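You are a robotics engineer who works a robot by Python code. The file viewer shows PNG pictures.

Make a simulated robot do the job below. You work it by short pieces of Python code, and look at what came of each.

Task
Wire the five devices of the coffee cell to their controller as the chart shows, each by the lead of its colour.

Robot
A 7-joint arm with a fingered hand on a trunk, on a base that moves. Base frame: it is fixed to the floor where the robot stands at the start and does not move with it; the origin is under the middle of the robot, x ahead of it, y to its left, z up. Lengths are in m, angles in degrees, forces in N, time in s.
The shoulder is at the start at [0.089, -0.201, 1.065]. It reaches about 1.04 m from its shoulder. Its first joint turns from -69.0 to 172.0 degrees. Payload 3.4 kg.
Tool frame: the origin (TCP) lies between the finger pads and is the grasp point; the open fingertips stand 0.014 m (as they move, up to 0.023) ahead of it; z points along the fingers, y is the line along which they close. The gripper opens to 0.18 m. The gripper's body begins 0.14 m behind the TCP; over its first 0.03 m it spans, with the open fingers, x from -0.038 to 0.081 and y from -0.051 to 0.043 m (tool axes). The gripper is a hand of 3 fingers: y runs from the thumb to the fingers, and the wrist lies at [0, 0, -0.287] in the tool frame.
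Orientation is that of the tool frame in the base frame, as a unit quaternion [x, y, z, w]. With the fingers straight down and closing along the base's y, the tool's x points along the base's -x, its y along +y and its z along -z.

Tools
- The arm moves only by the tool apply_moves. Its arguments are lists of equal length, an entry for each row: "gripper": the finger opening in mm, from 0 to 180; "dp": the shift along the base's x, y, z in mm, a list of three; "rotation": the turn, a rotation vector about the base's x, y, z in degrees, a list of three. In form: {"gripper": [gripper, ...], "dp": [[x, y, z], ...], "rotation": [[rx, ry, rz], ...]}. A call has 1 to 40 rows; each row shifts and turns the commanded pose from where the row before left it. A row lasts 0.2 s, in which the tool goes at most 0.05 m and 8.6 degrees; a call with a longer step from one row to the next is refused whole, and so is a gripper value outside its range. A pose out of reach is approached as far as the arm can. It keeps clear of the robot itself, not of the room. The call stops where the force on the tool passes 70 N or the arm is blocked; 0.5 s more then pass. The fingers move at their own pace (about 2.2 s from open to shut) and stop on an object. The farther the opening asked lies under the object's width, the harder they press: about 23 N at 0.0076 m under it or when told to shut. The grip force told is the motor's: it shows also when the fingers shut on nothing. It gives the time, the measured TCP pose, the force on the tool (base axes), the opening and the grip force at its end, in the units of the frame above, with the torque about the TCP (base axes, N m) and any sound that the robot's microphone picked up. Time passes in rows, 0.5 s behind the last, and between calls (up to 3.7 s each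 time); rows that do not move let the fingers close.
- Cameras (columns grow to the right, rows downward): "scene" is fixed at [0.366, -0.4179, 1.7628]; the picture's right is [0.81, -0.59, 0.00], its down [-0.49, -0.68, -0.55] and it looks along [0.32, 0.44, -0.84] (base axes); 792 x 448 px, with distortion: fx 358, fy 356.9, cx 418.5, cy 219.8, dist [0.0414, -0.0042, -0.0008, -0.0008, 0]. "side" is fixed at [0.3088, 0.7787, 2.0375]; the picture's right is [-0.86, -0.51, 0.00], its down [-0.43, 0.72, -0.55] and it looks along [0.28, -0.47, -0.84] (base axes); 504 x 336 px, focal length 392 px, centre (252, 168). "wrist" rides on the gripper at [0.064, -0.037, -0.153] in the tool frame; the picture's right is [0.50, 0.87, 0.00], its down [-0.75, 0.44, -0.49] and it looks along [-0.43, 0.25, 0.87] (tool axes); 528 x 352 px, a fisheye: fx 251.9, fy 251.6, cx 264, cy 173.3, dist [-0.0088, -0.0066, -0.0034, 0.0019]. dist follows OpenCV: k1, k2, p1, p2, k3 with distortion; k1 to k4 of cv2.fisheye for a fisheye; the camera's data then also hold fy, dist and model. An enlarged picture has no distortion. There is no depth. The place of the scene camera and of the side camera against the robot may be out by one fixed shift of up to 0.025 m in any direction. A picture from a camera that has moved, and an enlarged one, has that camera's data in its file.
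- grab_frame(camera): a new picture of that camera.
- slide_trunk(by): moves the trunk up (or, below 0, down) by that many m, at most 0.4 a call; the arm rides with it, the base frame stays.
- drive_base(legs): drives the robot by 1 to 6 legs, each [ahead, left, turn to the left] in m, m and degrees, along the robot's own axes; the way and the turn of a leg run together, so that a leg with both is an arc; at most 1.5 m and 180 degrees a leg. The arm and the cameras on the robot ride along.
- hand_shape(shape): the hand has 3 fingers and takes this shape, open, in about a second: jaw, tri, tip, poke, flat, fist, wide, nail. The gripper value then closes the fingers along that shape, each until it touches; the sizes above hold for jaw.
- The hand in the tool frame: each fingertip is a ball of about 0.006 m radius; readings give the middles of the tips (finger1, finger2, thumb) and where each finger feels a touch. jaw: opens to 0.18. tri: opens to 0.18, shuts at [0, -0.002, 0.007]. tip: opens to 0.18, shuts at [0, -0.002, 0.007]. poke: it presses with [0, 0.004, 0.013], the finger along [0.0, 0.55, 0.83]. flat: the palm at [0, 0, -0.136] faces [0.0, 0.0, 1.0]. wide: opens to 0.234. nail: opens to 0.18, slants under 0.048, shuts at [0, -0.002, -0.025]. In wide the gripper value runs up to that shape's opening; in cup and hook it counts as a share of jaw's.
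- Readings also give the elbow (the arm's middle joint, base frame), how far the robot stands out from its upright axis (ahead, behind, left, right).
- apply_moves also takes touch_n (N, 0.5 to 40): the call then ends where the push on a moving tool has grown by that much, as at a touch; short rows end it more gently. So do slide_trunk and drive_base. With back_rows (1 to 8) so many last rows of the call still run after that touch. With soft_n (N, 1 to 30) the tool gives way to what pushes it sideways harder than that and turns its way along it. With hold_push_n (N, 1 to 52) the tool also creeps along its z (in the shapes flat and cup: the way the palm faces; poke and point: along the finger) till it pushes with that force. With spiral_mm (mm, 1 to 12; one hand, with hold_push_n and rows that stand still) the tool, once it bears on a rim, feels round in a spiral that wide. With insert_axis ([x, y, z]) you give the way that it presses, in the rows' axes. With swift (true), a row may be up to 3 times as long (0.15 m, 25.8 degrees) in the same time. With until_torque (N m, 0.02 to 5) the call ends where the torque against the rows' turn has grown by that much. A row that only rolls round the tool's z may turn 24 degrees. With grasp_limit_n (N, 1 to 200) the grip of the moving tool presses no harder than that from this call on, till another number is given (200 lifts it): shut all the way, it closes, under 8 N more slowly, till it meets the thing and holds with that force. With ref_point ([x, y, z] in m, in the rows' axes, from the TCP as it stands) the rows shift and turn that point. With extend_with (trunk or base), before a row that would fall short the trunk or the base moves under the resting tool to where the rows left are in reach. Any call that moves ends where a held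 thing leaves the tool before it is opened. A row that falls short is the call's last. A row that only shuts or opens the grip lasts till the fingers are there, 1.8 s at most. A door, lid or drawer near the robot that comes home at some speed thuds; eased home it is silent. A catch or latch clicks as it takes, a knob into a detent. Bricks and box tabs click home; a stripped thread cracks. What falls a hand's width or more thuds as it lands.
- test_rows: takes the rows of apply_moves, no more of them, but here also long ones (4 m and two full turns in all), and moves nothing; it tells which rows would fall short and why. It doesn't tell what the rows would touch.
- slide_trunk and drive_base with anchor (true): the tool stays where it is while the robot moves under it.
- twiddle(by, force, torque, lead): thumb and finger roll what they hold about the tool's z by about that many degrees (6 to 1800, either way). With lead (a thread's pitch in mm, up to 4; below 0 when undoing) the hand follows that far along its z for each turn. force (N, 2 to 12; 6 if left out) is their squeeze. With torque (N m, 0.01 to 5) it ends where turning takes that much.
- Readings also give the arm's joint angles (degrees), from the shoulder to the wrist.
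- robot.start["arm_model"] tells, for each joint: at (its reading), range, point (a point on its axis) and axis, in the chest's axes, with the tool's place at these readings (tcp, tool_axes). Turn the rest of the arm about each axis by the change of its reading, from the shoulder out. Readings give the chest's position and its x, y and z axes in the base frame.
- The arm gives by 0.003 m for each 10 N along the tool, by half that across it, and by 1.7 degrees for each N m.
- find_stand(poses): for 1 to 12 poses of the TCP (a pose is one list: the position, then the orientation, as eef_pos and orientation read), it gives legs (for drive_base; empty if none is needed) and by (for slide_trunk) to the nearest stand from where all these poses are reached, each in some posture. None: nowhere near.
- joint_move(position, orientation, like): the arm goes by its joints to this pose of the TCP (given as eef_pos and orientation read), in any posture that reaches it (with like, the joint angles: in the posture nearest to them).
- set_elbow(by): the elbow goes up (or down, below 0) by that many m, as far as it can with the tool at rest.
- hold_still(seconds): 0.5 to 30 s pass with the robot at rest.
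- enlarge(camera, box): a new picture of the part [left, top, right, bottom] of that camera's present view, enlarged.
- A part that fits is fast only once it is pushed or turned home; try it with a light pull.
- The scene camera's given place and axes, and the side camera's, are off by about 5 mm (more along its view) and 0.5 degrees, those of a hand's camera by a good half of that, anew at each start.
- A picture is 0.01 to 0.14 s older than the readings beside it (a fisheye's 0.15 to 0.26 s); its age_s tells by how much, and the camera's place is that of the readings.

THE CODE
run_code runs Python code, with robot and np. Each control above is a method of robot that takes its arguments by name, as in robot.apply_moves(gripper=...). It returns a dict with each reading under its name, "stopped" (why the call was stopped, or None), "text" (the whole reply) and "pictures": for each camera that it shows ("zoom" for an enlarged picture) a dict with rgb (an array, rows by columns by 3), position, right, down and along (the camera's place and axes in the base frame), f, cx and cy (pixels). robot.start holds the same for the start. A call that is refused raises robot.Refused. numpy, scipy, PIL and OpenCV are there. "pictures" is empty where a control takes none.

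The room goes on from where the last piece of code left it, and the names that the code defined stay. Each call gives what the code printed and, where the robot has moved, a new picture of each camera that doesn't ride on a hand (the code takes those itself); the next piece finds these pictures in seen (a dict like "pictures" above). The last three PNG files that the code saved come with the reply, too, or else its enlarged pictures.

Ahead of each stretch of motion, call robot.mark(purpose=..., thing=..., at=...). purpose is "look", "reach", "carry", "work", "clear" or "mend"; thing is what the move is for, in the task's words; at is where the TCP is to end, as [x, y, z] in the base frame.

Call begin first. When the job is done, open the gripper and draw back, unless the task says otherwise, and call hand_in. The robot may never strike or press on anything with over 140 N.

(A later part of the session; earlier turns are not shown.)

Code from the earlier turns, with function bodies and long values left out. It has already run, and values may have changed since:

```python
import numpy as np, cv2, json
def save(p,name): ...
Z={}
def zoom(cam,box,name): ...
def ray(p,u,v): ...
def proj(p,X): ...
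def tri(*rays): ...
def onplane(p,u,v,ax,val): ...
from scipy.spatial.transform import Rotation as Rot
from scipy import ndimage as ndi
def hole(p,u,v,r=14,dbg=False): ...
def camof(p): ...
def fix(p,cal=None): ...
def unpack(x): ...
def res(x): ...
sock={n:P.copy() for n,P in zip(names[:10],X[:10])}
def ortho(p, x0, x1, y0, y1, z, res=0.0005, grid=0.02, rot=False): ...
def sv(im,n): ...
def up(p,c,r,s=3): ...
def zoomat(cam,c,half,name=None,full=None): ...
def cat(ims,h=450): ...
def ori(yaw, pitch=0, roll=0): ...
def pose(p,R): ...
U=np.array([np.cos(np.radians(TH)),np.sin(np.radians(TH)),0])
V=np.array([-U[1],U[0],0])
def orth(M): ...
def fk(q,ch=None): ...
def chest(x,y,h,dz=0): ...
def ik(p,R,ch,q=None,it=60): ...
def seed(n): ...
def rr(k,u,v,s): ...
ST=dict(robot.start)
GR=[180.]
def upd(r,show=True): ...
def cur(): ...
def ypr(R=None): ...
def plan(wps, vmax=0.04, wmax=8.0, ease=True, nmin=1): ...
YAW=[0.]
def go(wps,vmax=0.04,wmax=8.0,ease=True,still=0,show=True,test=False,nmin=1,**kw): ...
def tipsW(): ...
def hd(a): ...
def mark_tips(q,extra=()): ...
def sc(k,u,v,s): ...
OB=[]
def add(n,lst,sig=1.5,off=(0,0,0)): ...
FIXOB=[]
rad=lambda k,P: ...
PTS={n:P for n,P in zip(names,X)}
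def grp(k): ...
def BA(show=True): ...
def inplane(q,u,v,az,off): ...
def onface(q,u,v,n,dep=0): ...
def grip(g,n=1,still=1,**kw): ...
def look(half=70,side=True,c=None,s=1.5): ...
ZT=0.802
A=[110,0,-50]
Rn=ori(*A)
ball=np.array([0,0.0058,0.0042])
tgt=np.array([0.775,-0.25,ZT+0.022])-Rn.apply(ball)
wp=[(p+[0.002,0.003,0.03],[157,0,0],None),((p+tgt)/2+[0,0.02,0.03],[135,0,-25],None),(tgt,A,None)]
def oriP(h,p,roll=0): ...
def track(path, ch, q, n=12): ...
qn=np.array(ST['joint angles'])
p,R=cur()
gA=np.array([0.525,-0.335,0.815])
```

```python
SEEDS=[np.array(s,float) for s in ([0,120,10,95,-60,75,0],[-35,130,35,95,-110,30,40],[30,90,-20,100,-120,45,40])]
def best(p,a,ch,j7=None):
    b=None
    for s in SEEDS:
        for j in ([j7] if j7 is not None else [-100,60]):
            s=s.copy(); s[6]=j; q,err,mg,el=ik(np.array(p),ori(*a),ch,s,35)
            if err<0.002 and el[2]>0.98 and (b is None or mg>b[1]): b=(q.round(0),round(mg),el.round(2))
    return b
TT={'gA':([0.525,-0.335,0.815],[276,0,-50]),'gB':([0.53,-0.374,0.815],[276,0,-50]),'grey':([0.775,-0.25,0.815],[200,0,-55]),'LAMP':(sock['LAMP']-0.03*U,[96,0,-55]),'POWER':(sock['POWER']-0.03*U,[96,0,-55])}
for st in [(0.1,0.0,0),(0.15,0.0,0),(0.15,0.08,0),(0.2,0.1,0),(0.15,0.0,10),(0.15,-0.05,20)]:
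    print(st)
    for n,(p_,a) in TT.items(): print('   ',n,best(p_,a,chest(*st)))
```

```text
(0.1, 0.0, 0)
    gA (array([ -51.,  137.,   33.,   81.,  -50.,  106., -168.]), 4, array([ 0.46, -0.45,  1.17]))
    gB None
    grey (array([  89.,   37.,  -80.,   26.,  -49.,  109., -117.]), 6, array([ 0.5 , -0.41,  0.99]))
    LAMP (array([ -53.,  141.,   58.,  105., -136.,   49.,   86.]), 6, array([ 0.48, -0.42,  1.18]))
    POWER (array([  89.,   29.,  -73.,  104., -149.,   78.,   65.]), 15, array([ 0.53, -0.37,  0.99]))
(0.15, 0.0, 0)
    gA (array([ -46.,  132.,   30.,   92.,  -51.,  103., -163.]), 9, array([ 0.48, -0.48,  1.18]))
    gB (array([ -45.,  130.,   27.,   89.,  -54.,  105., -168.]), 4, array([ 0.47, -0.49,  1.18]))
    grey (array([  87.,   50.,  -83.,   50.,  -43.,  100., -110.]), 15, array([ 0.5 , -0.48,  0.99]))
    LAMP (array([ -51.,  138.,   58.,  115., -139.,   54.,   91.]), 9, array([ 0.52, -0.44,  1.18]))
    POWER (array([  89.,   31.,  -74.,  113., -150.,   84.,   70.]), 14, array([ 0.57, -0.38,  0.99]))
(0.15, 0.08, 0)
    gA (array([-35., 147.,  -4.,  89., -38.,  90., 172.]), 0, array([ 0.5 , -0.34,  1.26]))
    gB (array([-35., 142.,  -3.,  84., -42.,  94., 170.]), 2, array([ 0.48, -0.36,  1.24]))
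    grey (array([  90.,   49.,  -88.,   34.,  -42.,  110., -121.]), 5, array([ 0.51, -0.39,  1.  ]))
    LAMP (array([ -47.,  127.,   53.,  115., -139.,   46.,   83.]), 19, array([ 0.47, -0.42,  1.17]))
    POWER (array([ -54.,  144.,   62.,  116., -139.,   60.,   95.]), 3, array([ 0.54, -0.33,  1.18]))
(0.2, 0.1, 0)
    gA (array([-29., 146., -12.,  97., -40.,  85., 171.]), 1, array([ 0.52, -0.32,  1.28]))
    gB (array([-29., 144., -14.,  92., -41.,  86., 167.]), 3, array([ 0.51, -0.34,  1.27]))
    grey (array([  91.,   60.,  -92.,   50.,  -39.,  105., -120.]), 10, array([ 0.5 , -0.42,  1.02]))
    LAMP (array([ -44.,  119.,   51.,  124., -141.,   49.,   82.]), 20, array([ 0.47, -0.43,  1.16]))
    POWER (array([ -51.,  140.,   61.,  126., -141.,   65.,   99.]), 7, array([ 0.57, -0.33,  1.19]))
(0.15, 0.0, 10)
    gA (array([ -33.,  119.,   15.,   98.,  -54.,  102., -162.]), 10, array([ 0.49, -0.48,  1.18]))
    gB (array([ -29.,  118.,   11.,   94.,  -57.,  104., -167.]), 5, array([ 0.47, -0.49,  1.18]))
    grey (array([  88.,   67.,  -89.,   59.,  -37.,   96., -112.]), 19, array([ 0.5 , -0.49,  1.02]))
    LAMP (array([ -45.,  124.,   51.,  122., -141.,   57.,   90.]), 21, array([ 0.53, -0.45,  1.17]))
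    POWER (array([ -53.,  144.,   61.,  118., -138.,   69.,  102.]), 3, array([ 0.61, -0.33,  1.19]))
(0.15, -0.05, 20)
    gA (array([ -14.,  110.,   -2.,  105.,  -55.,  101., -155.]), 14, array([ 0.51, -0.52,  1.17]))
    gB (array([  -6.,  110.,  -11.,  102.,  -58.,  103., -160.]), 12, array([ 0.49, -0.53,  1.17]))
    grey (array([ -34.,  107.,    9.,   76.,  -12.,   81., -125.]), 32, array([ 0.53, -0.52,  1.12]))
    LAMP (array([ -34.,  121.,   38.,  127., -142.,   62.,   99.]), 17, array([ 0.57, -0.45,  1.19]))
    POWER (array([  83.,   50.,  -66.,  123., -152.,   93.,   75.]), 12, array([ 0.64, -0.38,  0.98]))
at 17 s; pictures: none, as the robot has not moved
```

```python
def margins(TT,stands):
    print(' '*20,' '.join('%6s'%n[:6] for n in TT))
    for st in stands:
        o=[]
        for n,(p_,a) in TT.items():
            q=np.array([-30,125,30,100,-55,90,-150.]) if a[0]>170 else np.array([-40,125,45,110,-135,50,80.])
            q,err,mg,el=ik(np.array(p_),ori(*a),chest(*st),q,45); o.append('%6d'%mg if err<0.002 else '     -')
        print('%-20s'%str(st),' '.join(o))
margins(TT,[(x,y,h) for h in (15,25,35) for x in (0.08,0.14) for y in (-0.05,0.0,0.05)])
```

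```text
gA     gB   grey   LAMP  POWER
(0.08, -0.05, 15)         9      4      9     15      0
(0.08, 0.0, 15)           3      -      6     22      6
(0.08, 0.05, 15)          -      -      1     26     12
(0.14, -0.05, 15)        14     10     20     18      0
(0.14, 0.0, 15)           9      4     20     20      7
(0.14, 0.05, 15)          2      -     17     21     14
(0.08, -0.05, 25)        10      5     22     24     11
(0.08, 0.0, 25)           4      -     19     24     18
(0.08, 0.05, 25)          -      -     11     27     24
(0.14, -0.05, 25)         -      -     30     16     11
(0.14, 0.0, 25)           -      -     23     15     17
(0.14, 0.05, 25)          -      -     17     16     14
(0.08, -0.05, 35)         -      -     17     21     24
(0.08, 0.0, 35)           -      -     12     22     22
(0.08, 0.05, 35)          -      -      8     24     20
(0.14, -0.05, 35)         -      -     15     11     15
(0.14, 0.0, 35)           -      -      9     11     11
(0.14, 0.05, 35)          -      -      4     14      9
at 17 s; pictures: none, as the robot has not moved
```

```python
p,R=cur(); b=hd(200)
e=p+0.09*b+[0,0,0.075]
robot.mark(purpose='clear',thing='grey lead plug',at=[float(x) for x in e])
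rows=dict(gripper=[26,39,52,58,58],dp=[list(b*1+[0,0,2]),list(b*4+[0,0,3.5]),list(b*7+[0,0,4.5]),list(b*12+[0,0,8]),list(b*18+[0,0,15])],rotation=[[0,0,0]]*5)
for d,g,rv in [((24,22),50,3),((18,16),42,4),((6,5),36,2)]:
    rows['gripper'].append(g); rows['dp'].append(list(b*d[0]+[0,0,d[1]])); rows['rotation'].append(list(hd(110)*rv+[0,0,rv]))
r=upd(robot.apply_moves(**rows)); GR[0]=36; YAW[0]=ypr()[0]
look(60,c=np.array([0.778,-0.25,0.808]))
```

```text
stopped: None | ypr [118.2   0.8 -40.9]
clock: 19.7
eef_pos: [0.6894, -0.2821, 0.8921]
ft_force: [-0.4, -0.4, -0.2]
moment: [0.03, -0.01, 0.0]
opening: 0.0349
grasp_force: 0.1
fingertips: [[0.021, 0.0115, 0.0071], [-0.021, 0.0123, 0.0077], [-0.0004, -0.0241, 0.0073]]
joint angles: [-24.5, 114.4, 30.4, 102.7, -68.4, 35.6, -6.8]
joints allow a turn about the tool's z of: [300.0, -160.0]
trunk travel left (down, up): [-0.172, 0.37]
robot x, y, heading: [0.003, 0.0037, -0.1]
at 20 s; pictures: scene, side, t1.png, t2.png
```

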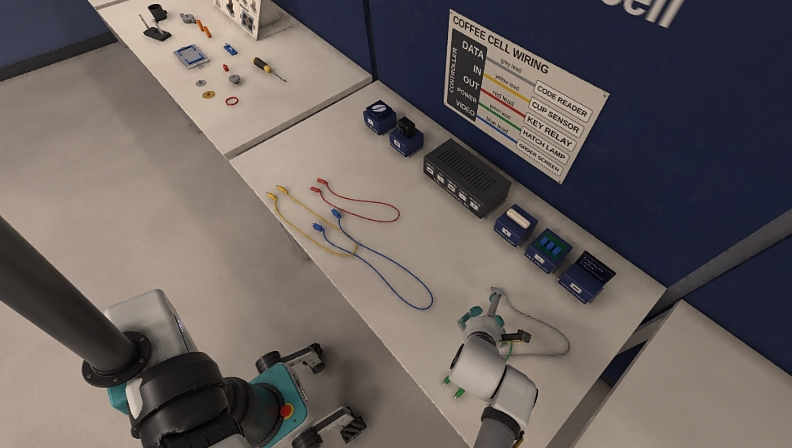

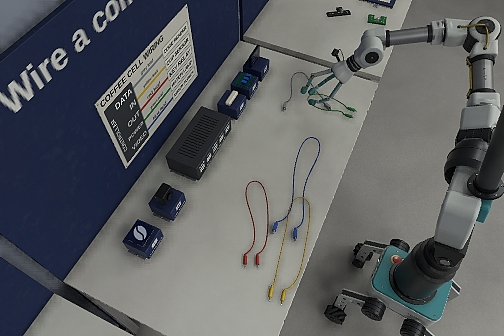

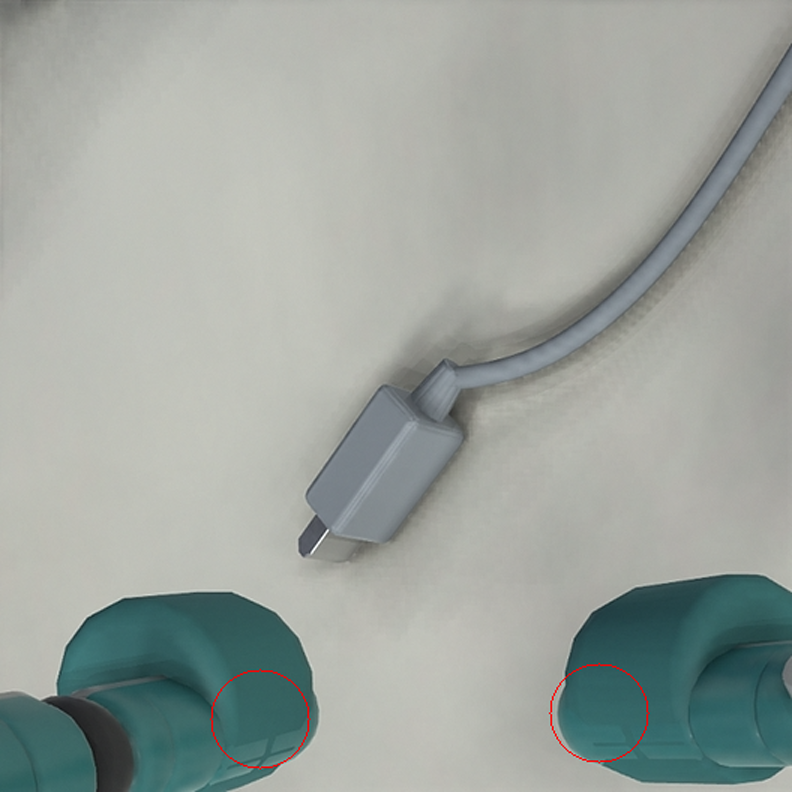

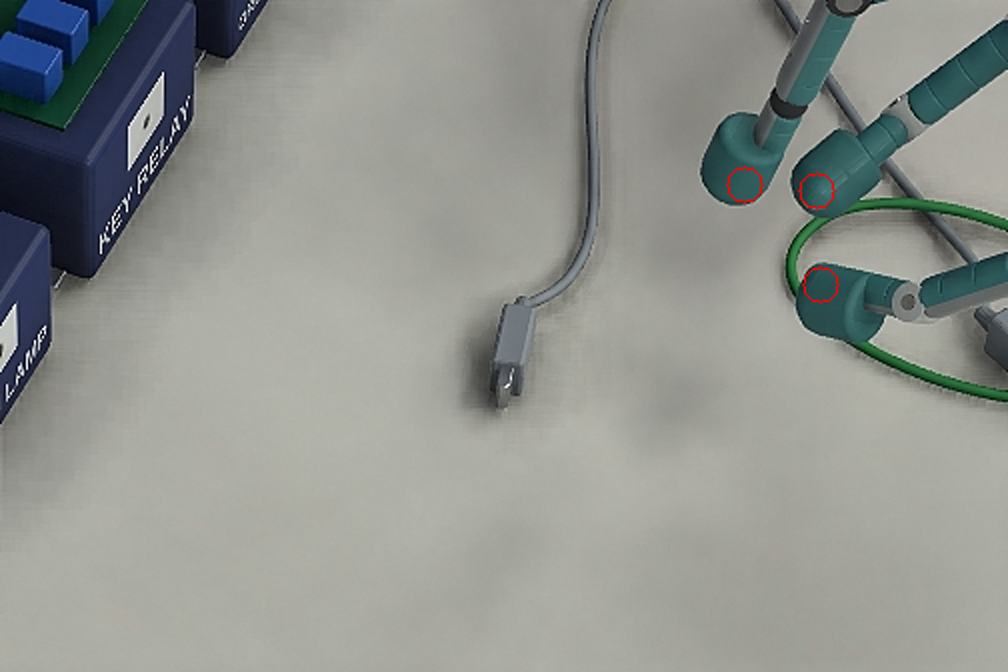

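```python
def leg_to(x,y,h):
    bx,by,bh=ST['robot x, y, heading']; d=Rot.from_euler('z',-bh,degrees=True).apply([x-bx,y-by,0]); th=np.radians(h-bh)
    k=1 if abs(th)<1e-4 else (th/2)/np.sin(th/2); d=Rot.from_euler('z',-th/2).apply(d)*k
    return [float(d[0]),float(d[1]),float(h-bh)]
def drive(x,y,h,**kw):
    h0=ST['robot x, y, heading'][2]; r=robot.drive_base(legs=[leg_to(x,y,h)],**kw); upd(r)
    y_=ypr()[0]; ref=YAW[0]+(0 if kw.get('anchor') else h-h0); YAW[0]=y_+360*np.round((ref-y_)/360); return r
robot.mark(purpose='reach',thing='green lead plug',at=[0.525,-0.335,0.815])
r=drive(0.11,-0.05,23,anchor=True)
a=zoomat('scene',[0.53,-0.353,0.809],20,'t1'); a=zoomat('side',[0.65,-0.33,0.809],40,'t2'); save(robot.grab_frame(camera='wrist')['pictures']['wrist'],'w.png')
```

```text
stopped: None | ypr [118.3   0.9 -40.9]
clock: 23.8
eef_pos: [0.69, -0.2821, 0.8928]
ft_force: [0.9, 0.4, -0.1]
moment: [0.0, 0.02, -0.01]
opening: 0.0349
grasp_force: 0.0
fingertips: [[0.021, 0.0115, 0.0071], [-0.021, 0.0123, 0.0077], [-0.0004, -0.0241, 0.0073]]
joint angles: [-10.8, 51.8, 64.4, 131.0, -101.0, 95.2, 1.6]
trunk travel left (down, up): [-0.172, 0.37]
robot x, y, heading: [0.1074, -0.0529, 22.8]
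at 24 s; pictures: scene, side, t1.png, t2.png, w.png
```

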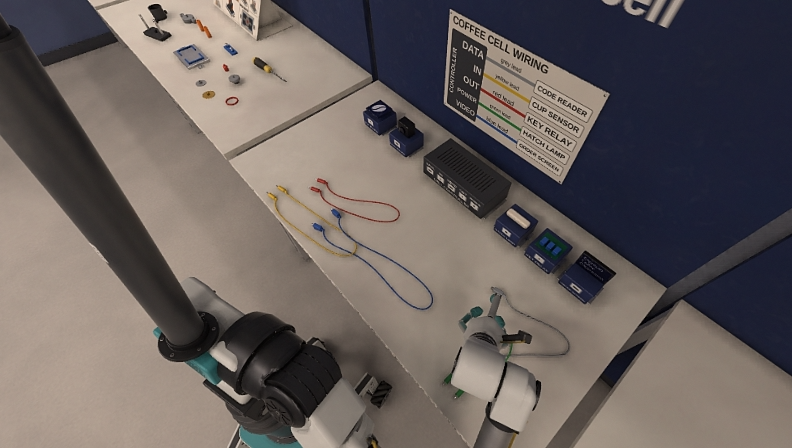

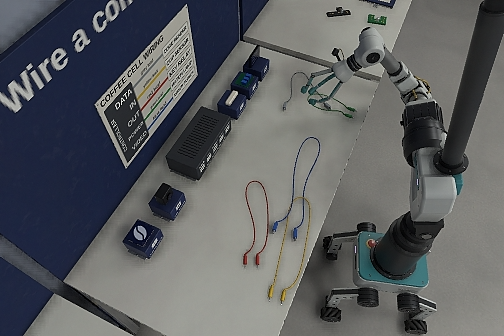

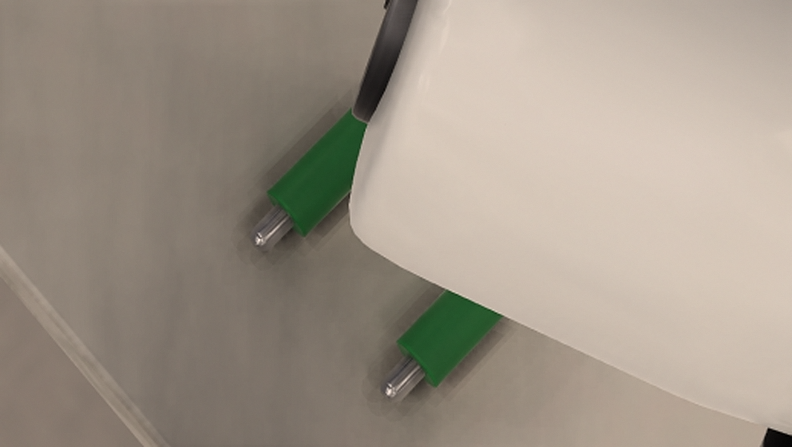

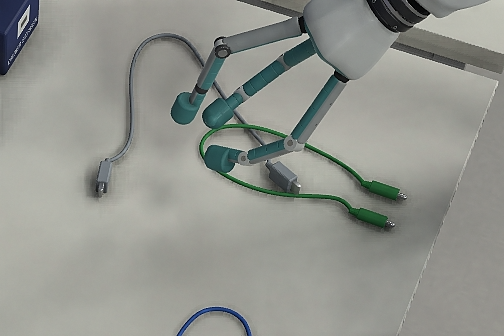

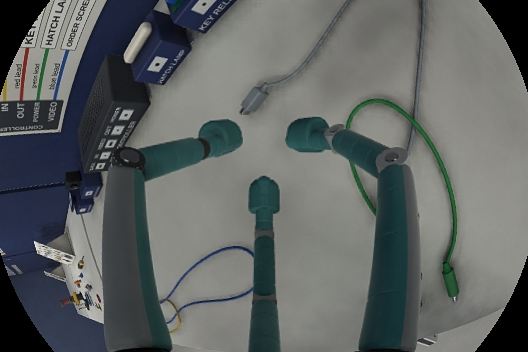

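```python
def upd(r,show=True):
    ST.update({k:v for k,v in r.items() if k!='pictures'})
    if show:
        print('stopped:',r.get('stopped'),'| ypr',ypr().round(1))
        print('\n'.join(l for l in r['text'].split('\n') if not l.startswith(('chest','stands','shape','orientation','joints allow','trunk travel','stopped'))))
    return r
print(ST['elbow'])
cnt=[0]
def sockview(ns,half=30,addob=True,rad=22):
    full=robot.grab_frame(camera='wrist')['pictures']['wrist']; ims=[]
    for n in ns:
        q=zoomat('wrist',sock[n],half,full=full); cnt[0]+=1; k='S%d'%cnt[0]; Z[k]=q
        u,v=proj(fix(q),sock[n])[0]
        g=cv2.GaussianBlur(cv2.cvtColor(q['rgb'],cv2.COLOR_RGB2GRAY),(0,0),1.2).astype(float)
        # dark blob enclosed by the white plate, nearest to the prediction
        x0,y0=max(int(u)-90,0),max(int(v)-90,0); s=g[y0:int(v)+91,x0:int(u)+91]
        th=(np.percentile(s,97)+s.min())/2; br=s>th; holes=ndi.binary_fill_holes(br)&~br; lab,m=ndi.label(holes); bestc=None
        for i in range(1,m+1):
            A=(lab==i).sum()
            if A<25: continue
            cy,cx=ndi.center_of_mass(lab==i); d=np.hypot(cx+x0-u,cy+y0-v)
            if bestc is None or d<bestc[0]: bestc=(d,cx+x0,cy+y0,A)
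        im=q['rgb'].copy(); cv2.drawMarker(im,(int(round(u)),int(round(v))),(255,255,0),cv2.MARKER_CROSS,9,1)
        if bestc:
            cv2.drawMarker(im,(int(round(bestc[1])),int(round(bestc[2]))),(255,0,0),cv2.MARKER_TILTED_CROSS,7,1)
            f=fix(q); o,d=ray(f,bestc[1],bestc[2]); Q=o+d*((sock[n]-o)@U)/(d@U)-sock[n]
            print(n,k,'pix err',np.round([bestc[1]-u,bestc[2]-v],1),'on face (left,up) mm',np.round([Q@V*1000,Q[2]*1000],2),'area',bestc[3])
            if addob and bestc[0]<rad*3: OB.append((n,k,bestc[1],bestc[2],max(0.7,q['f']/1500),np.zeros(3)))
        ims.append(im[max(0,int(v)-130):int(v)+130,max(0,int(u)-130):int(u)+130])
    sv(cat(ims,300),'t3.png')
sockview(['LAMP','POWER','OUT','VIDEO','IN'],addob=False)
```

```text
[0.3212, -0.5291, 0.8618]
LAMP S1 pix err [23.6  7.5] on face (left,up) mm [ 0.01 -5.73] area 555
POWER S2 pix err [21.1  6.4] on face (left,up) mm [ 1.93 -6.38] area 285
OUT S3 pix err [20.1  5.2] on face (left,up) mm [ 2.29 -6.43] area 111
VIDEO S4 pix err [19.   4.6] on face (left,up) mm [ 2.89 -6.49] area 447
IN S5 pix err [18.2  4.4] on face (left,up) mm [ 3.72 -6.67] area 64
at 24 s; pictures: t3.png
```

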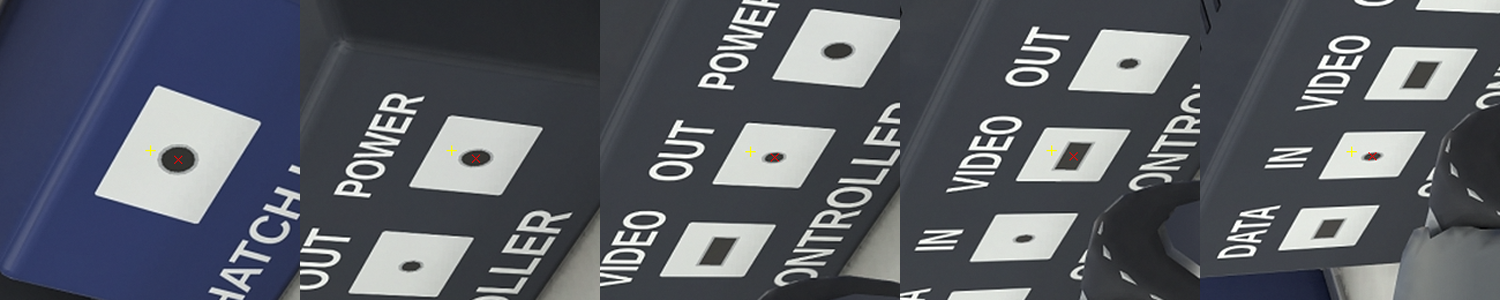

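```python
sockview(['LAMP','POWER','OUT','VIDEO','IN'])
Z['H5']=zoomat('wrist',PTS['Gt2']+[0.015,0,0],30); q=Z['H5']; im=q['rgb'].copy()
u,v=proj(fix(q),PTS['Gt2'])[0]; print(u,v); cv2.drawMarker(im,(int(round(u)),int(round(v))),(255,255,0),cv2.MARKER_CROSS,9,1); sv(im,'t1.png')
BA()
for P,k,u,v,s in FIXOB: print(k,proj(fix(Z[k]),P)[0]-(u,v))
print(proj(fix(q),PTS['Gt2'])[0])
```

```text
LAMP S6 pix err [23.6  7.5] on face (left,up) mm [ 0.01 -5.73] area 555
POWER S7 pix err [21.1  6.4] on face (left,up) mm [ 1.94 -6.37] area 284
OUT S8 pix err [20.1  5.2] on face (left,up) mm [ 2.29 -6.43] area 111
VIDEO S9 pix err [19.   4.6] on face (left,up) mm [ 2.89 -6.49] area 447
IN S10 pix err [18.2  4.4] on face (left,up) mm [ 3.72 -6.67] area 64
237.90908244274146 290.90087265091665
CODE [0.855  0.3723 0.8409] [0.0015 0.0017 0.0011]
CUP [0.8387 0.5214 0.8409] [0.0017 0.002  0.0011]
DATA [0.8737 0.2033 0.8409] [0.0012 0.0013 0.0011]
Gt1 [ 0.5023 -0.3373  0.8081] [0.0007 0.0006 0.001 ]
Gt2 [ 0.5064 -0.3765  0.808 ] [0.0007 0.0007 0.001 ]
IN [0.8791 0.1536 0.8409] [0.0011 0.0013 0.0011]
LAMP [ 0.9102 -0.1248  0.8408] [0.001 0.001 0.001]
OUT [0.8902 0.0541 0.8409] [0.001  0.0012 0.0011]
POWER [0.8957 0.0044 0.8409] [0.001  0.0012 0.001 ]
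RELAY [ 0.923  -0.2442  0.8409] [0.0011 0.001  0.0011]
Rt1 [0.5176 0.4109 0.8076] [0.0015 0.0019 0.0013]
Rt2 [0.5514 0.4309 0.8076] [0.0016 0.0019 0.0013]
SCREEN [ 0.936  -0.3635  0.8409] [0.0012 0.001  0.0011]
VIDEO [0.8847 0.1039 0.8409] [0.0011 0.0012 0.0011]
Yt1 [0.3971 0.4715 0.8079] [0.0016 0.002  0.0012]
Yt2 [0.4341 0.4805 0.8077] [0.0016 0.002  0.0012]
aF+ [ 0.6257 -0.2874  0.8185] [0.0005 0.0005 0.001 ]
aF- [ 0.6221 -0.2973  0.8179] [0.0005 0.0005 0.001 ]
aR+ [ 0.6505 -0.297   0.8178] [0.0006 0.0005 0.001 ]
aR- [ 0.6467 -0.3068  0.8177] [0.0006 0.0005 0.001 ]
aT [ 0.615  -0.2886  0.8154] [0.0005 0.0005 0.0009]
bF+ [ 0.611  -0.3251  0.8186] [0.0006 0.0005 0.001 ]
bF- [ 0.6074 -0.335   0.8187] [0.0006 0.0005 0.0009]
bT [ 0.6003 -0.3264  0.8163] [0.0005 0.0005 0.0009]
29.230247812399124 233 {'scene': array([ 0.0108,  0.0007, -0.0017, -0.0048, -0.0027,  0.0055]), 'side': array([ 0.0077,  0.0043, -0.0047,  0.0007, -0.0004, -0.0047]), 'wrist': array([ 0.    , -0.0016, -0.003 ,  0.0019, -0.0012,  0.0009])} [0.0004 0.0005 0.001  0.0017 0.0015 0.0021]
[[-0.      0.     -0.0002  0.0004  0.0011 -0.0008]
 [ 0.      0.0002  0.0002  0.0018 -0.0009 -0.    ]
 [-0.     -0.0003 -0.0001 -0.0007 -0.0001  0.0007]]
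m2 [3.0751 4.6295]
H3 [-7.4519 -0.2938]
H3 [ 0.8179 -4.3596]
H3 [-0.4775 -8.5085]
[245.5789 290.6835]
at 24 s; pictures: t3.png, t1.png
```

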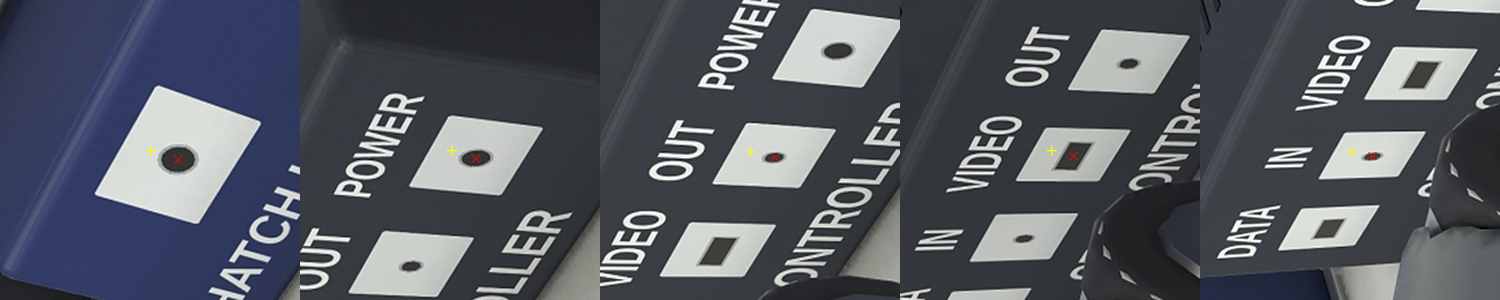

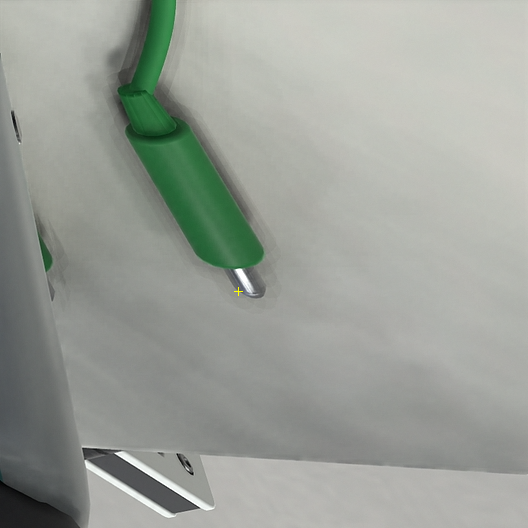

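```python
add('Gt2',[('H5',254,286,1)],2.0,(0.0025,0,0))
BA(); 
# green plug axes from the early close wrist view
for n,(f_,r_) in dict(A=((318,598),(352,259)),B=((699,611),(767,276))).items():
    a=onplane(fix(Z['H4']),f_[0]/2,f_[1]/2,2,0.8065); b=onplane(fix(Z['H4']),r_[0]/2,r_[1]/2,2,0.8065); d=a-b; print(n,a,b,np.linalg.norm(d),np.degrees(np.arctan2(d[1],d[0])))
f=fix(Z['H4'])
for n,(l,r_) in dict(body=((668,455),(800,465)),pin=((674,611),(726,611))).items():
    o,d1=ray(f,l[0]/2,l[1]/2); _,d2=ray(f,r_[0]/2,r_[1]/2); print(n,np.arccos(d1@d2)*np.linalg.norm(onplane(f,(l[0]+r_[0])/4,(l[1]+r_[1])/4,2,0.8065)-o))
print('body rear',onplane(f,752/2,352/2,2,0.8065),'front',onplane(f,711/2,560/2,2,0.8065))
```

```text
CODE [0.8552 0.3713 0.841 ] [0.0015 0.0016 0.0011]
CUP [0.839  0.5203 0.841 ] [0.0017 0.0019 0.0011]
DATA [0.8737 0.2025 0.841 ] [0.0012 0.0012 0.0011]
Gt1 [ 0.5023 -0.3373  0.8082] [0.0007 0.0006 0.001 ]
Gt2 [ 0.5061 -0.3767  0.8082] [0.0007 0.0006 0.001 ]
IN [0.879  0.1528 0.841 ] [0.0011 0.0012 0.0011]
LAMP [ 0.9096 -0.1252  0.841 ] [0.001  0.0009 0.001 ]
OUT [0.89   0.0534 0.841 ] [0.001  0.0011 0.0011]
POWER [0.8954 0.0037 0.841 ] [0.001  0.0011 0.0011]
RELAY [ 0.9225 -0.2446  0.841 ] [0.001  0.0009 0.0011]
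Rt1 [0.5181 0.4102 0.8078] [0.0015 0.0018 0.0013]
Rt2 [0.5519 0.4302 0.8077] [0.0016 0.0018 0.0013]
SCREEN [ 0.9353 -0.3637  0.841 ] [0.0011 0.001  0.0011]
VIDEO [0.8846 0.1031 0.841 ] [0.0011 0.0012 0.0011]
Yt1 [0.3978 0.4708 0.808 ] [0.0016 0.002  0.0012]
Yt2 [0.4348 0.4797 0.8078] [0.0016 0.0019 0.0012]
aF+ [ 0.6255 -0.2875  0.8187] [0.0005 0.0005 0.001 ]
aF- [ 0.6219 -0.2974  0.818 ] [0.0005 0.0005 0.001 ]
aR+ [ 0.6502 -0.2971  0.818 ] [0.0005 0.0005 0.001 ]
aR- [ 0.6464 -0.3069  0.8179] [0.0005 0.0005 0.001 ]
aT [ 0.6149 -0.2887  0.8155] [0.0005 0.0005 0.0009]
bF+ [ 0.6108 -0.3252  0.8187] [0.0005 0.0005 0.001 ]
bF- [ 0.6072 -0.3351  0.8189] [0.0005 0.0005 0.001 ]
bT [ 0.6001 -0.3265  0.8165] [0.0005 0.0005 0.0009]
30.65001704453703 235 {'scene': array([ 0.0107,  0.0006, -0.0028, -0.0045, -0.0024,  0.0062]), 'side': array([ 0.0085,  0.0035, -0.006 ,  0.0009, -0.    , -0.004 ]), 'wrist': array([ 0.    , -0.0017, -0.0023,  0.0014, -0.0013,  0.0014])} [0.0004 0.0005 0.0009 0.0016 0.0015 0.002 ]
[[-0.0001 -0.0001 -0.0001  0.0003  0.0012 -0.0009]
 [ 0.0002  0.0004  0.0001  0.0022 -0.0014 -0.0004]
 [-0.0001 -0.0003  0.     -0.001   0.0003  0.0008]]
A [ 0.503  -0.3369  0.8065] [ 0.547  -0.332   0.8065] 0.04427343480774008 -173.6945085119073
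B [ 0.5073 -0.376   0.8065] [ 0.5511 -0.3715  0.8065] 0.044062403357347464 -174.14110335795993
body 0.012875617966604283
pin 0.005273715342385987
body rear [ 0.5417 -0.3725  0.8065] front [ 0.5144 -0.3755  0.8065]
at 24 s; pictures: none, as the robot has not moved
```

```python
ZT=0.8005
def chnow(): return orth(np.array(ST['chest axes']).T),np.array(ST['chest position'])
def ballsP(op): 
    r=op/2+6; return np.array([0,r*0.5,7.5])/1000
def graspP(front,h,p,op,back=0.021,z=None):
    Rn=oriP(h,p); c=np.array(front,float)-back*hd(h); c[2]=ZT+0.006 if z is None else z
    return c-Rn.apply(ballsP(op))
fB=np.array([0.5144,-0.3753,0.8065]); hB=185.9; PP=52
tg=graspP(fB,hB,PP,24); pre=tg+[0,0,0.035]-0.012*hd(hB); print(tg,pre)
qn=np.array(ST['joint angles']); ch=chnow()
q1,err,mg,el=ik(pre,oriP(hB,PP),ch,[-15,112,0,100,-55,102,-158],60); print(q1,err,mg,el)
q2,err,mg,el=ik(tg,oriP(hB,PP),ch,q1,30); print(q2,err,mg,el)
for t in np.linspace(0,1,9):
    pp,Rt,J,pts=fk(qn*(1-t)+q1*t,ch); print(pp.round(3),ypr(Rot.from_matrix(Rt)).round(0),pts[3].round(2))
go([([0.62,-0.32,0.89],[200,0,-25],28),(pre,[hB+90,0,-PP],24)],test=True)
```

```text
[ 0.5357 -0.3731  0.8182] [ 0.5476 -0.3719  0.8532]
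[ -10.2093  113.6307   -6.8498   91.479   -52.8973  109.9074 -165.8903] 2.570627045495757e-16 5.092623750234225 [ 0.4876 -0.4981  1.1867]
[ -12.7212  111.1411   -6.8046   92.9177  -55.0498  106.5614 -164.9581] 1.9601811752921334e-16 7.041929679643346 [ 0.4887 -0.5044  1.1687]
[ 0.684 -0.282  0.896] [118.   0. -41.] [ 0.32 -0.53  0.86]
[ 0.668 -0.253  0.866] [148.  -7. -30.] [ 0.35 -0.55  0.9 ]
[ 0.644 -0.241  0.839] [173.  -6. -20.] [ 0.38 -0.55  0.94]
[ 0.619 -0.244  0.818] [-165.    0.  -15.] [ 0.4  -0.56  0.98]
[ 0.594 -0.259  0.806] [-145.    8.  -17.] [ 0.43 -0.56  1.02]
[ 0.574 -0.283  0.803] [-129.   14.  -23.] [ 0.45 -0.55  1.06]
[ 0.559 -0.311  0.811] [-114.   15.  -34.] [ 0.46 -0.54  1.1 ]
[ 0.55  -0.342  0.828] [-100.   11.  -44.] [ 0.48 -0.52  1.15]
[ 0.548 -0.372  0.853] [-84.   0. -52.] [ 0.49 -0.5   1.19]
22 would fall short: row 17, 18, 19, 20, 21, 22 (row 17: joint 1, 6 at its end (1 is at the shoulder); short by 0.008 m and 7.0 degrees; another posture of the arm reaches the last pose; with extend_with the robot looks for a place from which the rows are in reach)
fingertips at the last pose, as now bent (base frame): [[0.546, -0.352, 0.839], [0.55, -0.394, 0.838], [0.526, -0.375, 0.867]]
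at 24 s; pictures: scene, side
```

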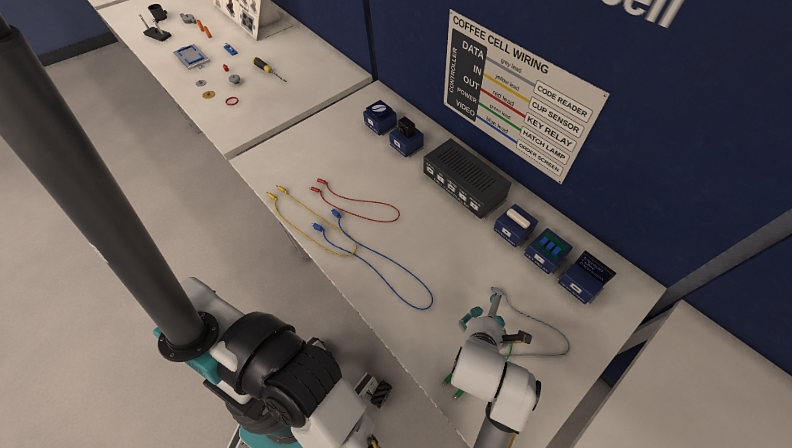

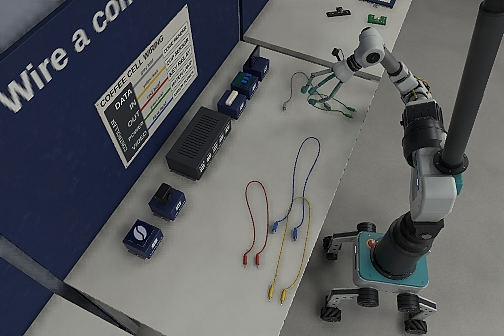

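```python
r=upd(robot.set_elbow(by=0.33))
wp=[([0.62,-0.32,0.89],[200,0,-25],28),(pre,[hB+90,0,-PP],24)]
go(wp+[(tg,None,None)],test=True)
```

```text
stopped: None | ypr [118.2   0.9 -40.9]
clock: 26.2
eef_pos: [0.6899, -0.2821, 0.8923]
ft_force: [0.0, 0.0, 0.2]
moment: [-0.02, -0.04, -0.02]
opening: 0.0349
grasp_force: 0.1
fingertips: [[0.021, 0.0115, 0.0071], [-0.021, 0.0123, 0.0077], [-0.0004, -0.0241, 0.0073]]
joint angles: [-65.6, 59.4, 92.9, 130.6, -89.1, 62.2, 5.0]
elbow: [0.2496, -0.5873, 1.035]
out of reach, approached as far as the arm can: row 1
robot x, y, heading: [0.1072, -0.0529, 22.8]
24 would fall short: row 17, 18, 19, 20, 21, 22 (row 17: joint 1, 6 at its end (1 is at the shoulder); short by 0.004 m and 4.0 degrees; another posture of the arm reaches the last pose; with extend_with the robot looks for a place from which the rows are in reach)
fingertips at the last pose, as now bent (base frame): [[0.534, -0.353, 0.804], [0.538, -0.395, 0.804], [0.514, -0.376, 0.833]]
at 26 s; pictures: scene, side
```

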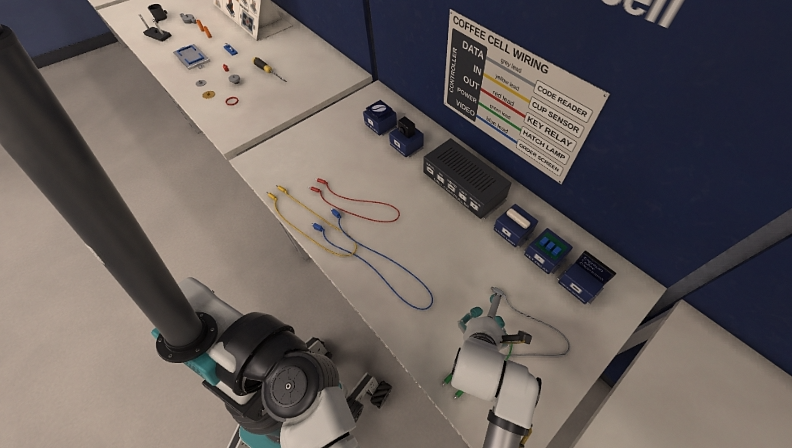

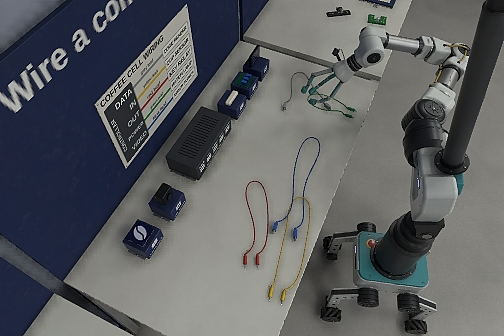

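```python
qn=np.array(ST['joint angles']); ch=chnow()
pre=tg+[0,0,0.022]-0.008*hd(hB)
for name,wp in dict(a=[([0.62,-0.32,0.88],[190,0,-10],28),([0.565,-0.36,0.86],[255,0,-30],26),(pre,[hB+90,0,-PP],24)],
   b=[([0.66,-0.30,0.88],[170,0,-35],28),([0.58,-0.35,0.86],[235,0,-42],26),(pre,[hB+90,0,-PP],24)],
   c=[([0.62,-0.32,0.88],[190,0,-10],28),([0.565,-0.36,0.86],[255,0,-25],26),(pre,[hB+90,0,-48],24)],
   d=[(pre,[hB+90,0,-PP],24)]).items():
    print(name,end=' '); go(wp,test=True)
for tgt_,pp_ in [(tg+[0.02,0,0.06],45),(tg+[0.03,0,0.07],40)]:
    q1,err,mg,el=ik(tgt_,oriP(hB,pp_),ch,[-15,112,0,100,-55,102,-158],60); print(q1.round(0),err,mg)
    for t in np.linspace(0,1,7):
        pp,Rt,J,pts=fk(qn*(1-t)+q1*t,ch); print('  ',pp.round(3),ypr(Rot.from_matrix(Rt)).round(0),pts[3].round(2))
```

```text
a 24 would fall short: row 19, 20, 21, 22, 23 (row 19: joint 1, 6 at its end (1 is at the shoulder); short by 0.004 m and 4.0 degrees; another posture of the arm reaches the last pose; with extend_with the robot looks for a place from which the rows are in reach)
fingertips at the last pose, as now bent (base frame): [[0.542, -0.352, 0.826], [0.546, -0.394, 0.825], [0.522, -0.375, 0.854]]
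b 22 would fall short: row 17, 18, 19, 20, 21 (row 17: joint 1, 6 at its end (1 is at the shoulder); short by 0.009 m and 8.0 degrees; another posture of the arm reaches the last pose; with extend_with the robot looks for a place from which the rows are in reach)
fingertips at the last pose, as now bent (base frame): [[0.542, -0.352, 0.826], [0.545, -0.394, 0.825], [0.522, -0.376, 0.855]]
c 24 would fall short: row 20, 21, 22, 23 (row 20: joint 1, 6 at its end (1 is at the shoulder); short by 0.008 m and 8.0 degrees; another posture of the arm reaches the last pose; with extend_with the robot looks for a place from which the rows are in reach)
fingertips at the last pose, as now bent (base frame): [[0.543, -0.352, 0.826], [0.547, -0.394, 0.826], [0.522, -0.375, 0.853]]
d 22 would fall short: row 17, 18, 19, 20, 21, 22 (row 17: joint 1, 6 at its end (1 is at the shoulder); short by 0.009 m and 8.0 degrees; another posture of the arm reaches the last pose; with extend_with the robot looks for a place from which the rows are in reach)
fingertips at the last pose, as now bent (base frame): [[0.542, -0.353, 0.826], [0.545, -0.395, 0.826], [0.522, -0.376, 0.855]]
[   2.  114.  -13.   94.  -54.  109. -165.] 3.9571764246289887e-16 6.19780909761954
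   [ 0.684 -0.28   0.895] [118.   1. -41.] [ 0.25 -0.59  1.03]
   [ 0.663 -0.228  0.836] [150.  -3. -31.] [ 0.32 -0.59  1.01]
   [ 0.63  -0.199  0.797] [-179.   -1.  -24.] [ 0.38 -0.57  1.02]
   [ 0.599 -0.206  0.779] [-149.    4.  -22.] [ 0.43 -0.55  1.05]
   [ 0.579 -0.246  0.784] [-124.    9.  -26.] [ 0.46 -0.54  1.09]
   [ 0.568 -0.306  0.818] [-103.    9.  -35.] [ 0.47 -0.52  1.15]
   [ 0.556 -0.373  0.878] [-84.  -0. -45.] [ 0.46 -0.51  1.21]
[   8.  115.  -15.   95.  -55.  108. -165.] 2.9646498917734693e-16 7.4289182151309205
   [ 0.684 -0.28   0.895] [118.   1. -41.] [ 0.25 -0.59  1.03]
   [ 0.665 -0.225  0.84 ] [150.  -3. -32.] [ 0.32 -0.58  1.01]
   [ 0.636 -0.194  0.805] [-178.   -3.  -25.] [ 0.38 -0.57  1.02]
   [ 0.609 -0.2    0.788] [-148.    1.  -21.] [ 0.43 -0.55  1.05]
   [ 0.591 -0.24   0.795] [-122.    6.  -24.] [ 0.46 -0.54  1.09]
   [ 0.581 -0.302  0.829] [-102.    7.  -31.] [ 0.47 -0.52  1.15]
   [ 0.566 -0.373  0.888] [-84.   0. -40.] [ 0.45 -0.51  1.21]
at 26 s; pictures: scene, side
```

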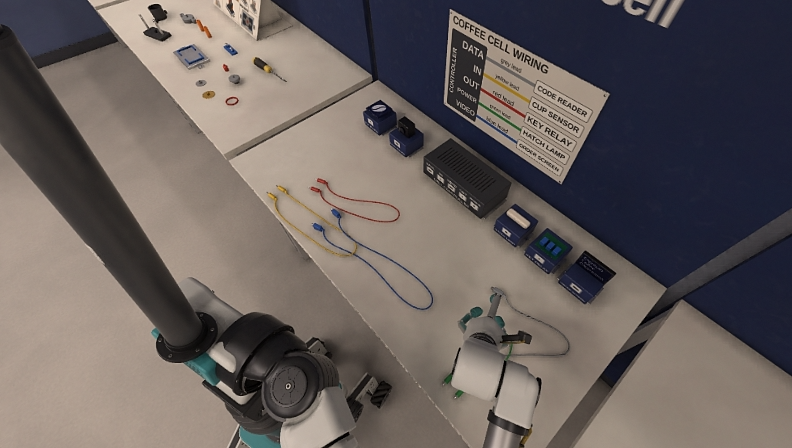

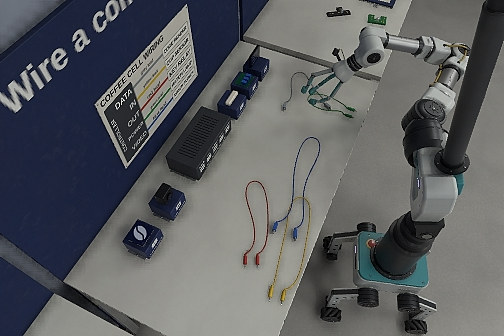

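```python
r=go([([0.585,-0.355,0.88],[232,0,-25],24)])
qn=np.array(ST['joint angles']); ch=chnow()
pre=tg+[0,0,0.028]-0.01*hd(hB)
q1,err,mg,el=ik(pre,oriP(hB,PP),ch,[-15,112,0,100,-55,102,-158],60); print(q1.round(0),err,mg)
for t in np.linspace(0,1,7):
    pp,Rt,J,pts=fk(qn*(1-t)+q1*t,ch); print('  ',pp.round(3),ypr(Rot.from_matrix(Rt)).round(0),pts[3].round(2))
go([(pre,[hB+90,0,-PP],24),(tg,None,None)],test=True)
```

```text
stopped: None | ypr [-127.9    0.1  -25.1]
clock: 30.0
eef_pos: [0.5851, -0.3568, 0.8774]
ft_force: [-0.3, 0.3, 0.9]
moment: [0.0, 0.0, 0.01]
opening: 0.0232
grasp_force: 0.0
fingertips: [[0.0158, 0.0096, 0.0064], [-0.0167, 0.0087, 0.007], [-0.0003, -0.0177, 0.0077]]
joint angles: [-52.3, 76.9, 79.3, 101.2, -69.4, 115.3, -113.0]
elbow: [0.3689, -0.5768, 1.0328]
robot x, y, heading: [0.1073, -0.0529, 22.8]
[ -11.  113.   -7.   92.  -53.  109. -166.] 2.7562738658880065e-16 5.808651617608916
   [ 0.581 -0.354  0.882] [-128.    0.  -25.] [ 0.37 -0.58  1.03]
   [ 0.579 -0.323  0.861] [-115.   -0.  -31.] [ 0.41 -0.56  1.04]
   [ 0.574 -0.305  0.846] [-104.   -1.  -36.] [ 0.44 -0.55  1.06]
   [ 0.567 -0.301  0.836] [-95.  -1. -41.] [ 0.47 -0.54  1.08]
   [ 0.56  -0.312  0.832] [-88.  -1. -45.] [ 0.48 -0.52  1.11]
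   [ 0.553 -0.337  0.835] [-85.  -1. -49.] [ 0.49 -0.51  1.15]
   [ 0.546 -0.372  0.846] [-84.  -0. -52.] [ 0.49 -0.5   1.18]
9 would fall short: row 2, 3, 4, 5, 6, 7 (row 2: joint 1, 6 at its end (1 is at the shoulder); short by 0.001 m and 4.0 degrees; another posture of the arm reaches the last pose; with extend_with the robot looks for a place from which the rows are in reach)
fingertips at the last pose, as now bent (base frame): [[0.534, -0.357, 0.809], [0.536, -0.389, 0.81], [0.518, -0.375, 0.83]]
at 30 s; pictures: scene, side
```

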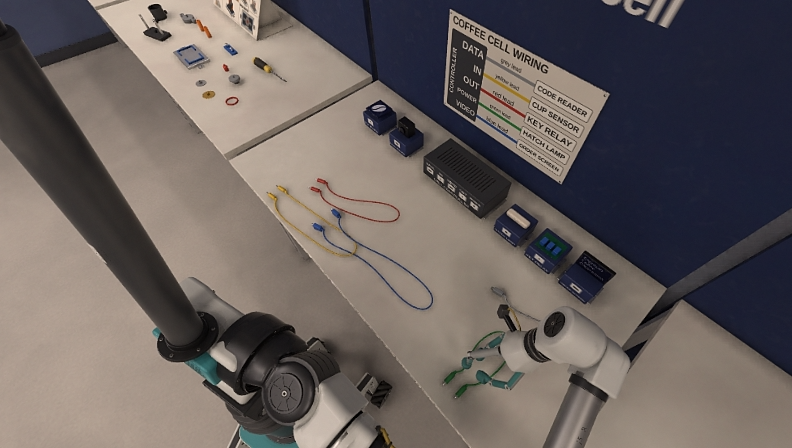

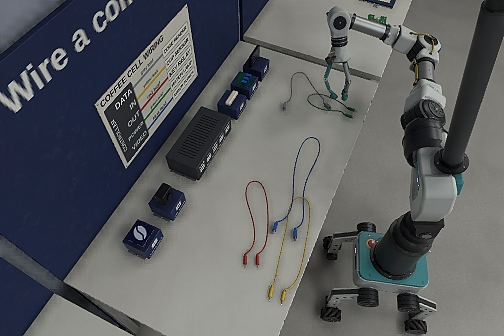

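```python
r=upd(robot.set_elbow(by=0.16))
pre=tg+[0,0,0.022]-0.008*hd(hB)
wp=[(pre,[hB+90,0,-PP],24)]
rows,_=plan(wp+[(tg,None,None)]); t=robot.test_rows(**rows)['text']; print(t)
if 'every row' in t:
    r=go(wp,still=1); look(60,c=fB+[0.012,0,0.008])
```

```text
stopped: None | ypr [-128.     0.   -25.2]
clock: 30.7
eef_pos: [0.5849, -0.357, 0.8773]
ft_force: [-0.3, 0.1, -0.3]
moment: [0.03, 0.05, 0.01]
opening: 0.0232
grasp_force: 0.0
fingertips: [[0.0158, 0.0096, 0.0064], [-0.0167, 0.0087, 0.007], [-0.0003, -0.0177, 0.0077]]
joint angles: [-55.0, 76.9, 81.5, 101.3, -69.0, 114.7, -113.2]
elbow: [0.3711, -0.576, 1.0367]
out of reach, approached as far as the arm can: row 1
robot x, y, heading: [0.1073, -0.0529, 22.8]
would fall short: row 2, 3, 4, 5, 6, 7 (row 2: joint 1, 6 at its end (1 is at the shoulder); short by 0.002 m and 3.0 degrees; another posture of the arm reaches the last pose; with extend_with the robot looks for a place from which the rows are in reach)
fingertips at the last pose, as now bent (base frame): [[0.534, -0.357, 0.809], [0.537, -0.389, 0.81], [0.518, -0.375, 0.83]]
at 31 s; pictures: scene, side
```

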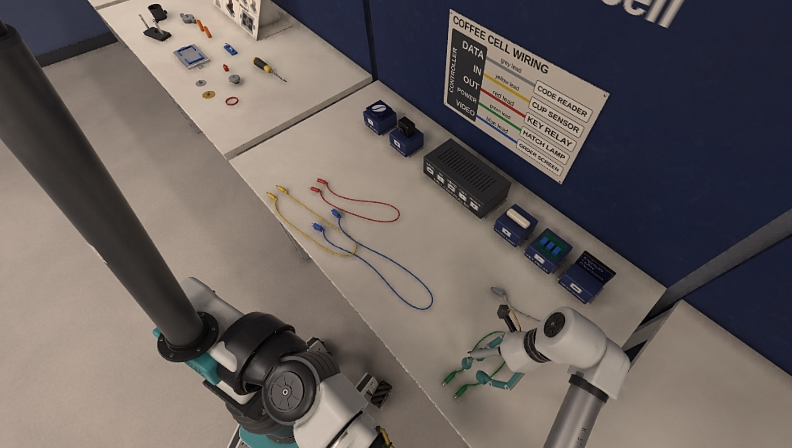

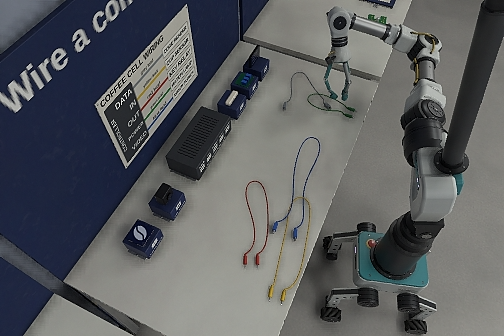

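```python
def handpts(op):
    r=op/2+6; P=[]
    for az in (30,150,-90):
        e=hd(az)
        for rho,z in [(r,7.5),(r+13,-8),(r+26.5,-23),(r*0.5+51,-73),(36,-137)]: P.append(e*rho+[0,0,z])
    P.append([74,-43,-160.]); return np.array(P)/1000
def simjm(q1,op,n=9):
    qn=np.array(ST['joint angles']); ch=chnow(); off=cur()[0]-fk(qn,ch)[0]
    for t in np.linspace(0,1,n):
        pp,Rt,J,pts=fk(qn*(1-t)+q1*t,ch); H=handpts(op)@Rt.T+pp+off
        print('  ',(pp+off).round(3),ypr(Rot.from_matrix(Rt)).round(0),'elbow',pts[3].round(2),'lowest',round(H[:,2].min()-0.007,3))
pre=tg+[0,0,0.052]-0.012*hd(hB)
q1,err,mg,el=ik(pre,oriP(hB,48),chnow(),[-15,112,0,100,-55,102,-158],60); print(q1.round(0),err,mg); simjm(q1,24)
```

```text
[  -1.  114.  -12.   94.  -54.  109. -165.] 1.5374214112049107e-16 5.7848443587054845
   [ 0.585 -0.357  0.877] [-128.   -0.  -25.] elbow [ 0.37 -0.58  1.04] lowest 0.86
   [ 0.585 -0.33   0.863] [-117.   -1.  -29.] elbow [ 0.4  -0.57  1.04] lowest 0.845
   [ 0.582 -0.31   0.852] [-108.   -2.  -32.] elbow [ 0.43 -0.56  1.05] lowest 0.834
   [ 0.578 -0.299  0.845] [-100.   -2.  -36.] elbow [ 0.45 -0.55  1.06] lowest 0.827
   [ 0.574 -0.298  0.842] [-93.  -2. -39.] elbow [ 0.47 -0.54  1.09] lowest 0.823
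   [ 0.569 -0.306  0.842] [-88.  -2. -41.] elbow [ 0.48 -0.53  1.11] lowest 0.823
   [ 0.565 -0.322  0.845] [-85.  -1. -44.] elbow [ 0.48 -0.52  1.14] lowest 0.826
   [ 0.559 -0.346  0.853] [-84.  -1. -46.] elbow [ 0.48 -0.51  1.17] lowest 0.835
   [ 0.552 -0.375  0.865] [-84.   0. -48.] elbow [ 0.47 -0.51  1.2 ] lowest 0.847
at 31 s; pictures: none, as the robot has not moved
```

```python
def jmove(p,a,like):
    r=robot.joint_move(position=[float(x) for x in p],orientation=[float(x) for x in ori(*a).as_quat()],like=[float(x) for x in like]); YAW[0]=a[0]; return upd(r)
r=jmove(pre,[hB+90,0,-48],q1)
look(60,c=fB+[0.02,0,0.015])
go([(tg+[0,0,0.012],[hB+90,0,-PP],24),(tg,None,None)],test=True)
```

```text
stopped: None | ypr [-84.3   0.1 -48.1]
clock: 34.1
eef_pos: [0.5462, -0.372, 0.8712]
ft_force: [-0.2, 0.5, -0.6]
moment: [-0.02, 0.0, -0.03]
opening: 0.0232
grasp_force: 0.0
fingertips: [[0.0158, 0.0096, 0.0064], [-0.0167, 0.0087, 0.007], [-0.0003, -0.0177, 0.0077]]
joint angles: [0.8, 113.4, -12.3, 95.4, -53.9, 109.9, -163.2]
elbow: [0.4626, -0.5074, 1.1999]
robot x, y, heading: [0.1072, -0.0529, 22.8]
2 every row is in reach
fingertips at the last pose, as now bent (base frame): [[0.536, -0.357, 0.805], [0.539, -0.389, 0.806], [0.52, -0.375, 0.826]]
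at 34 s; pictures: scene, side, t1.png, t2.png
```

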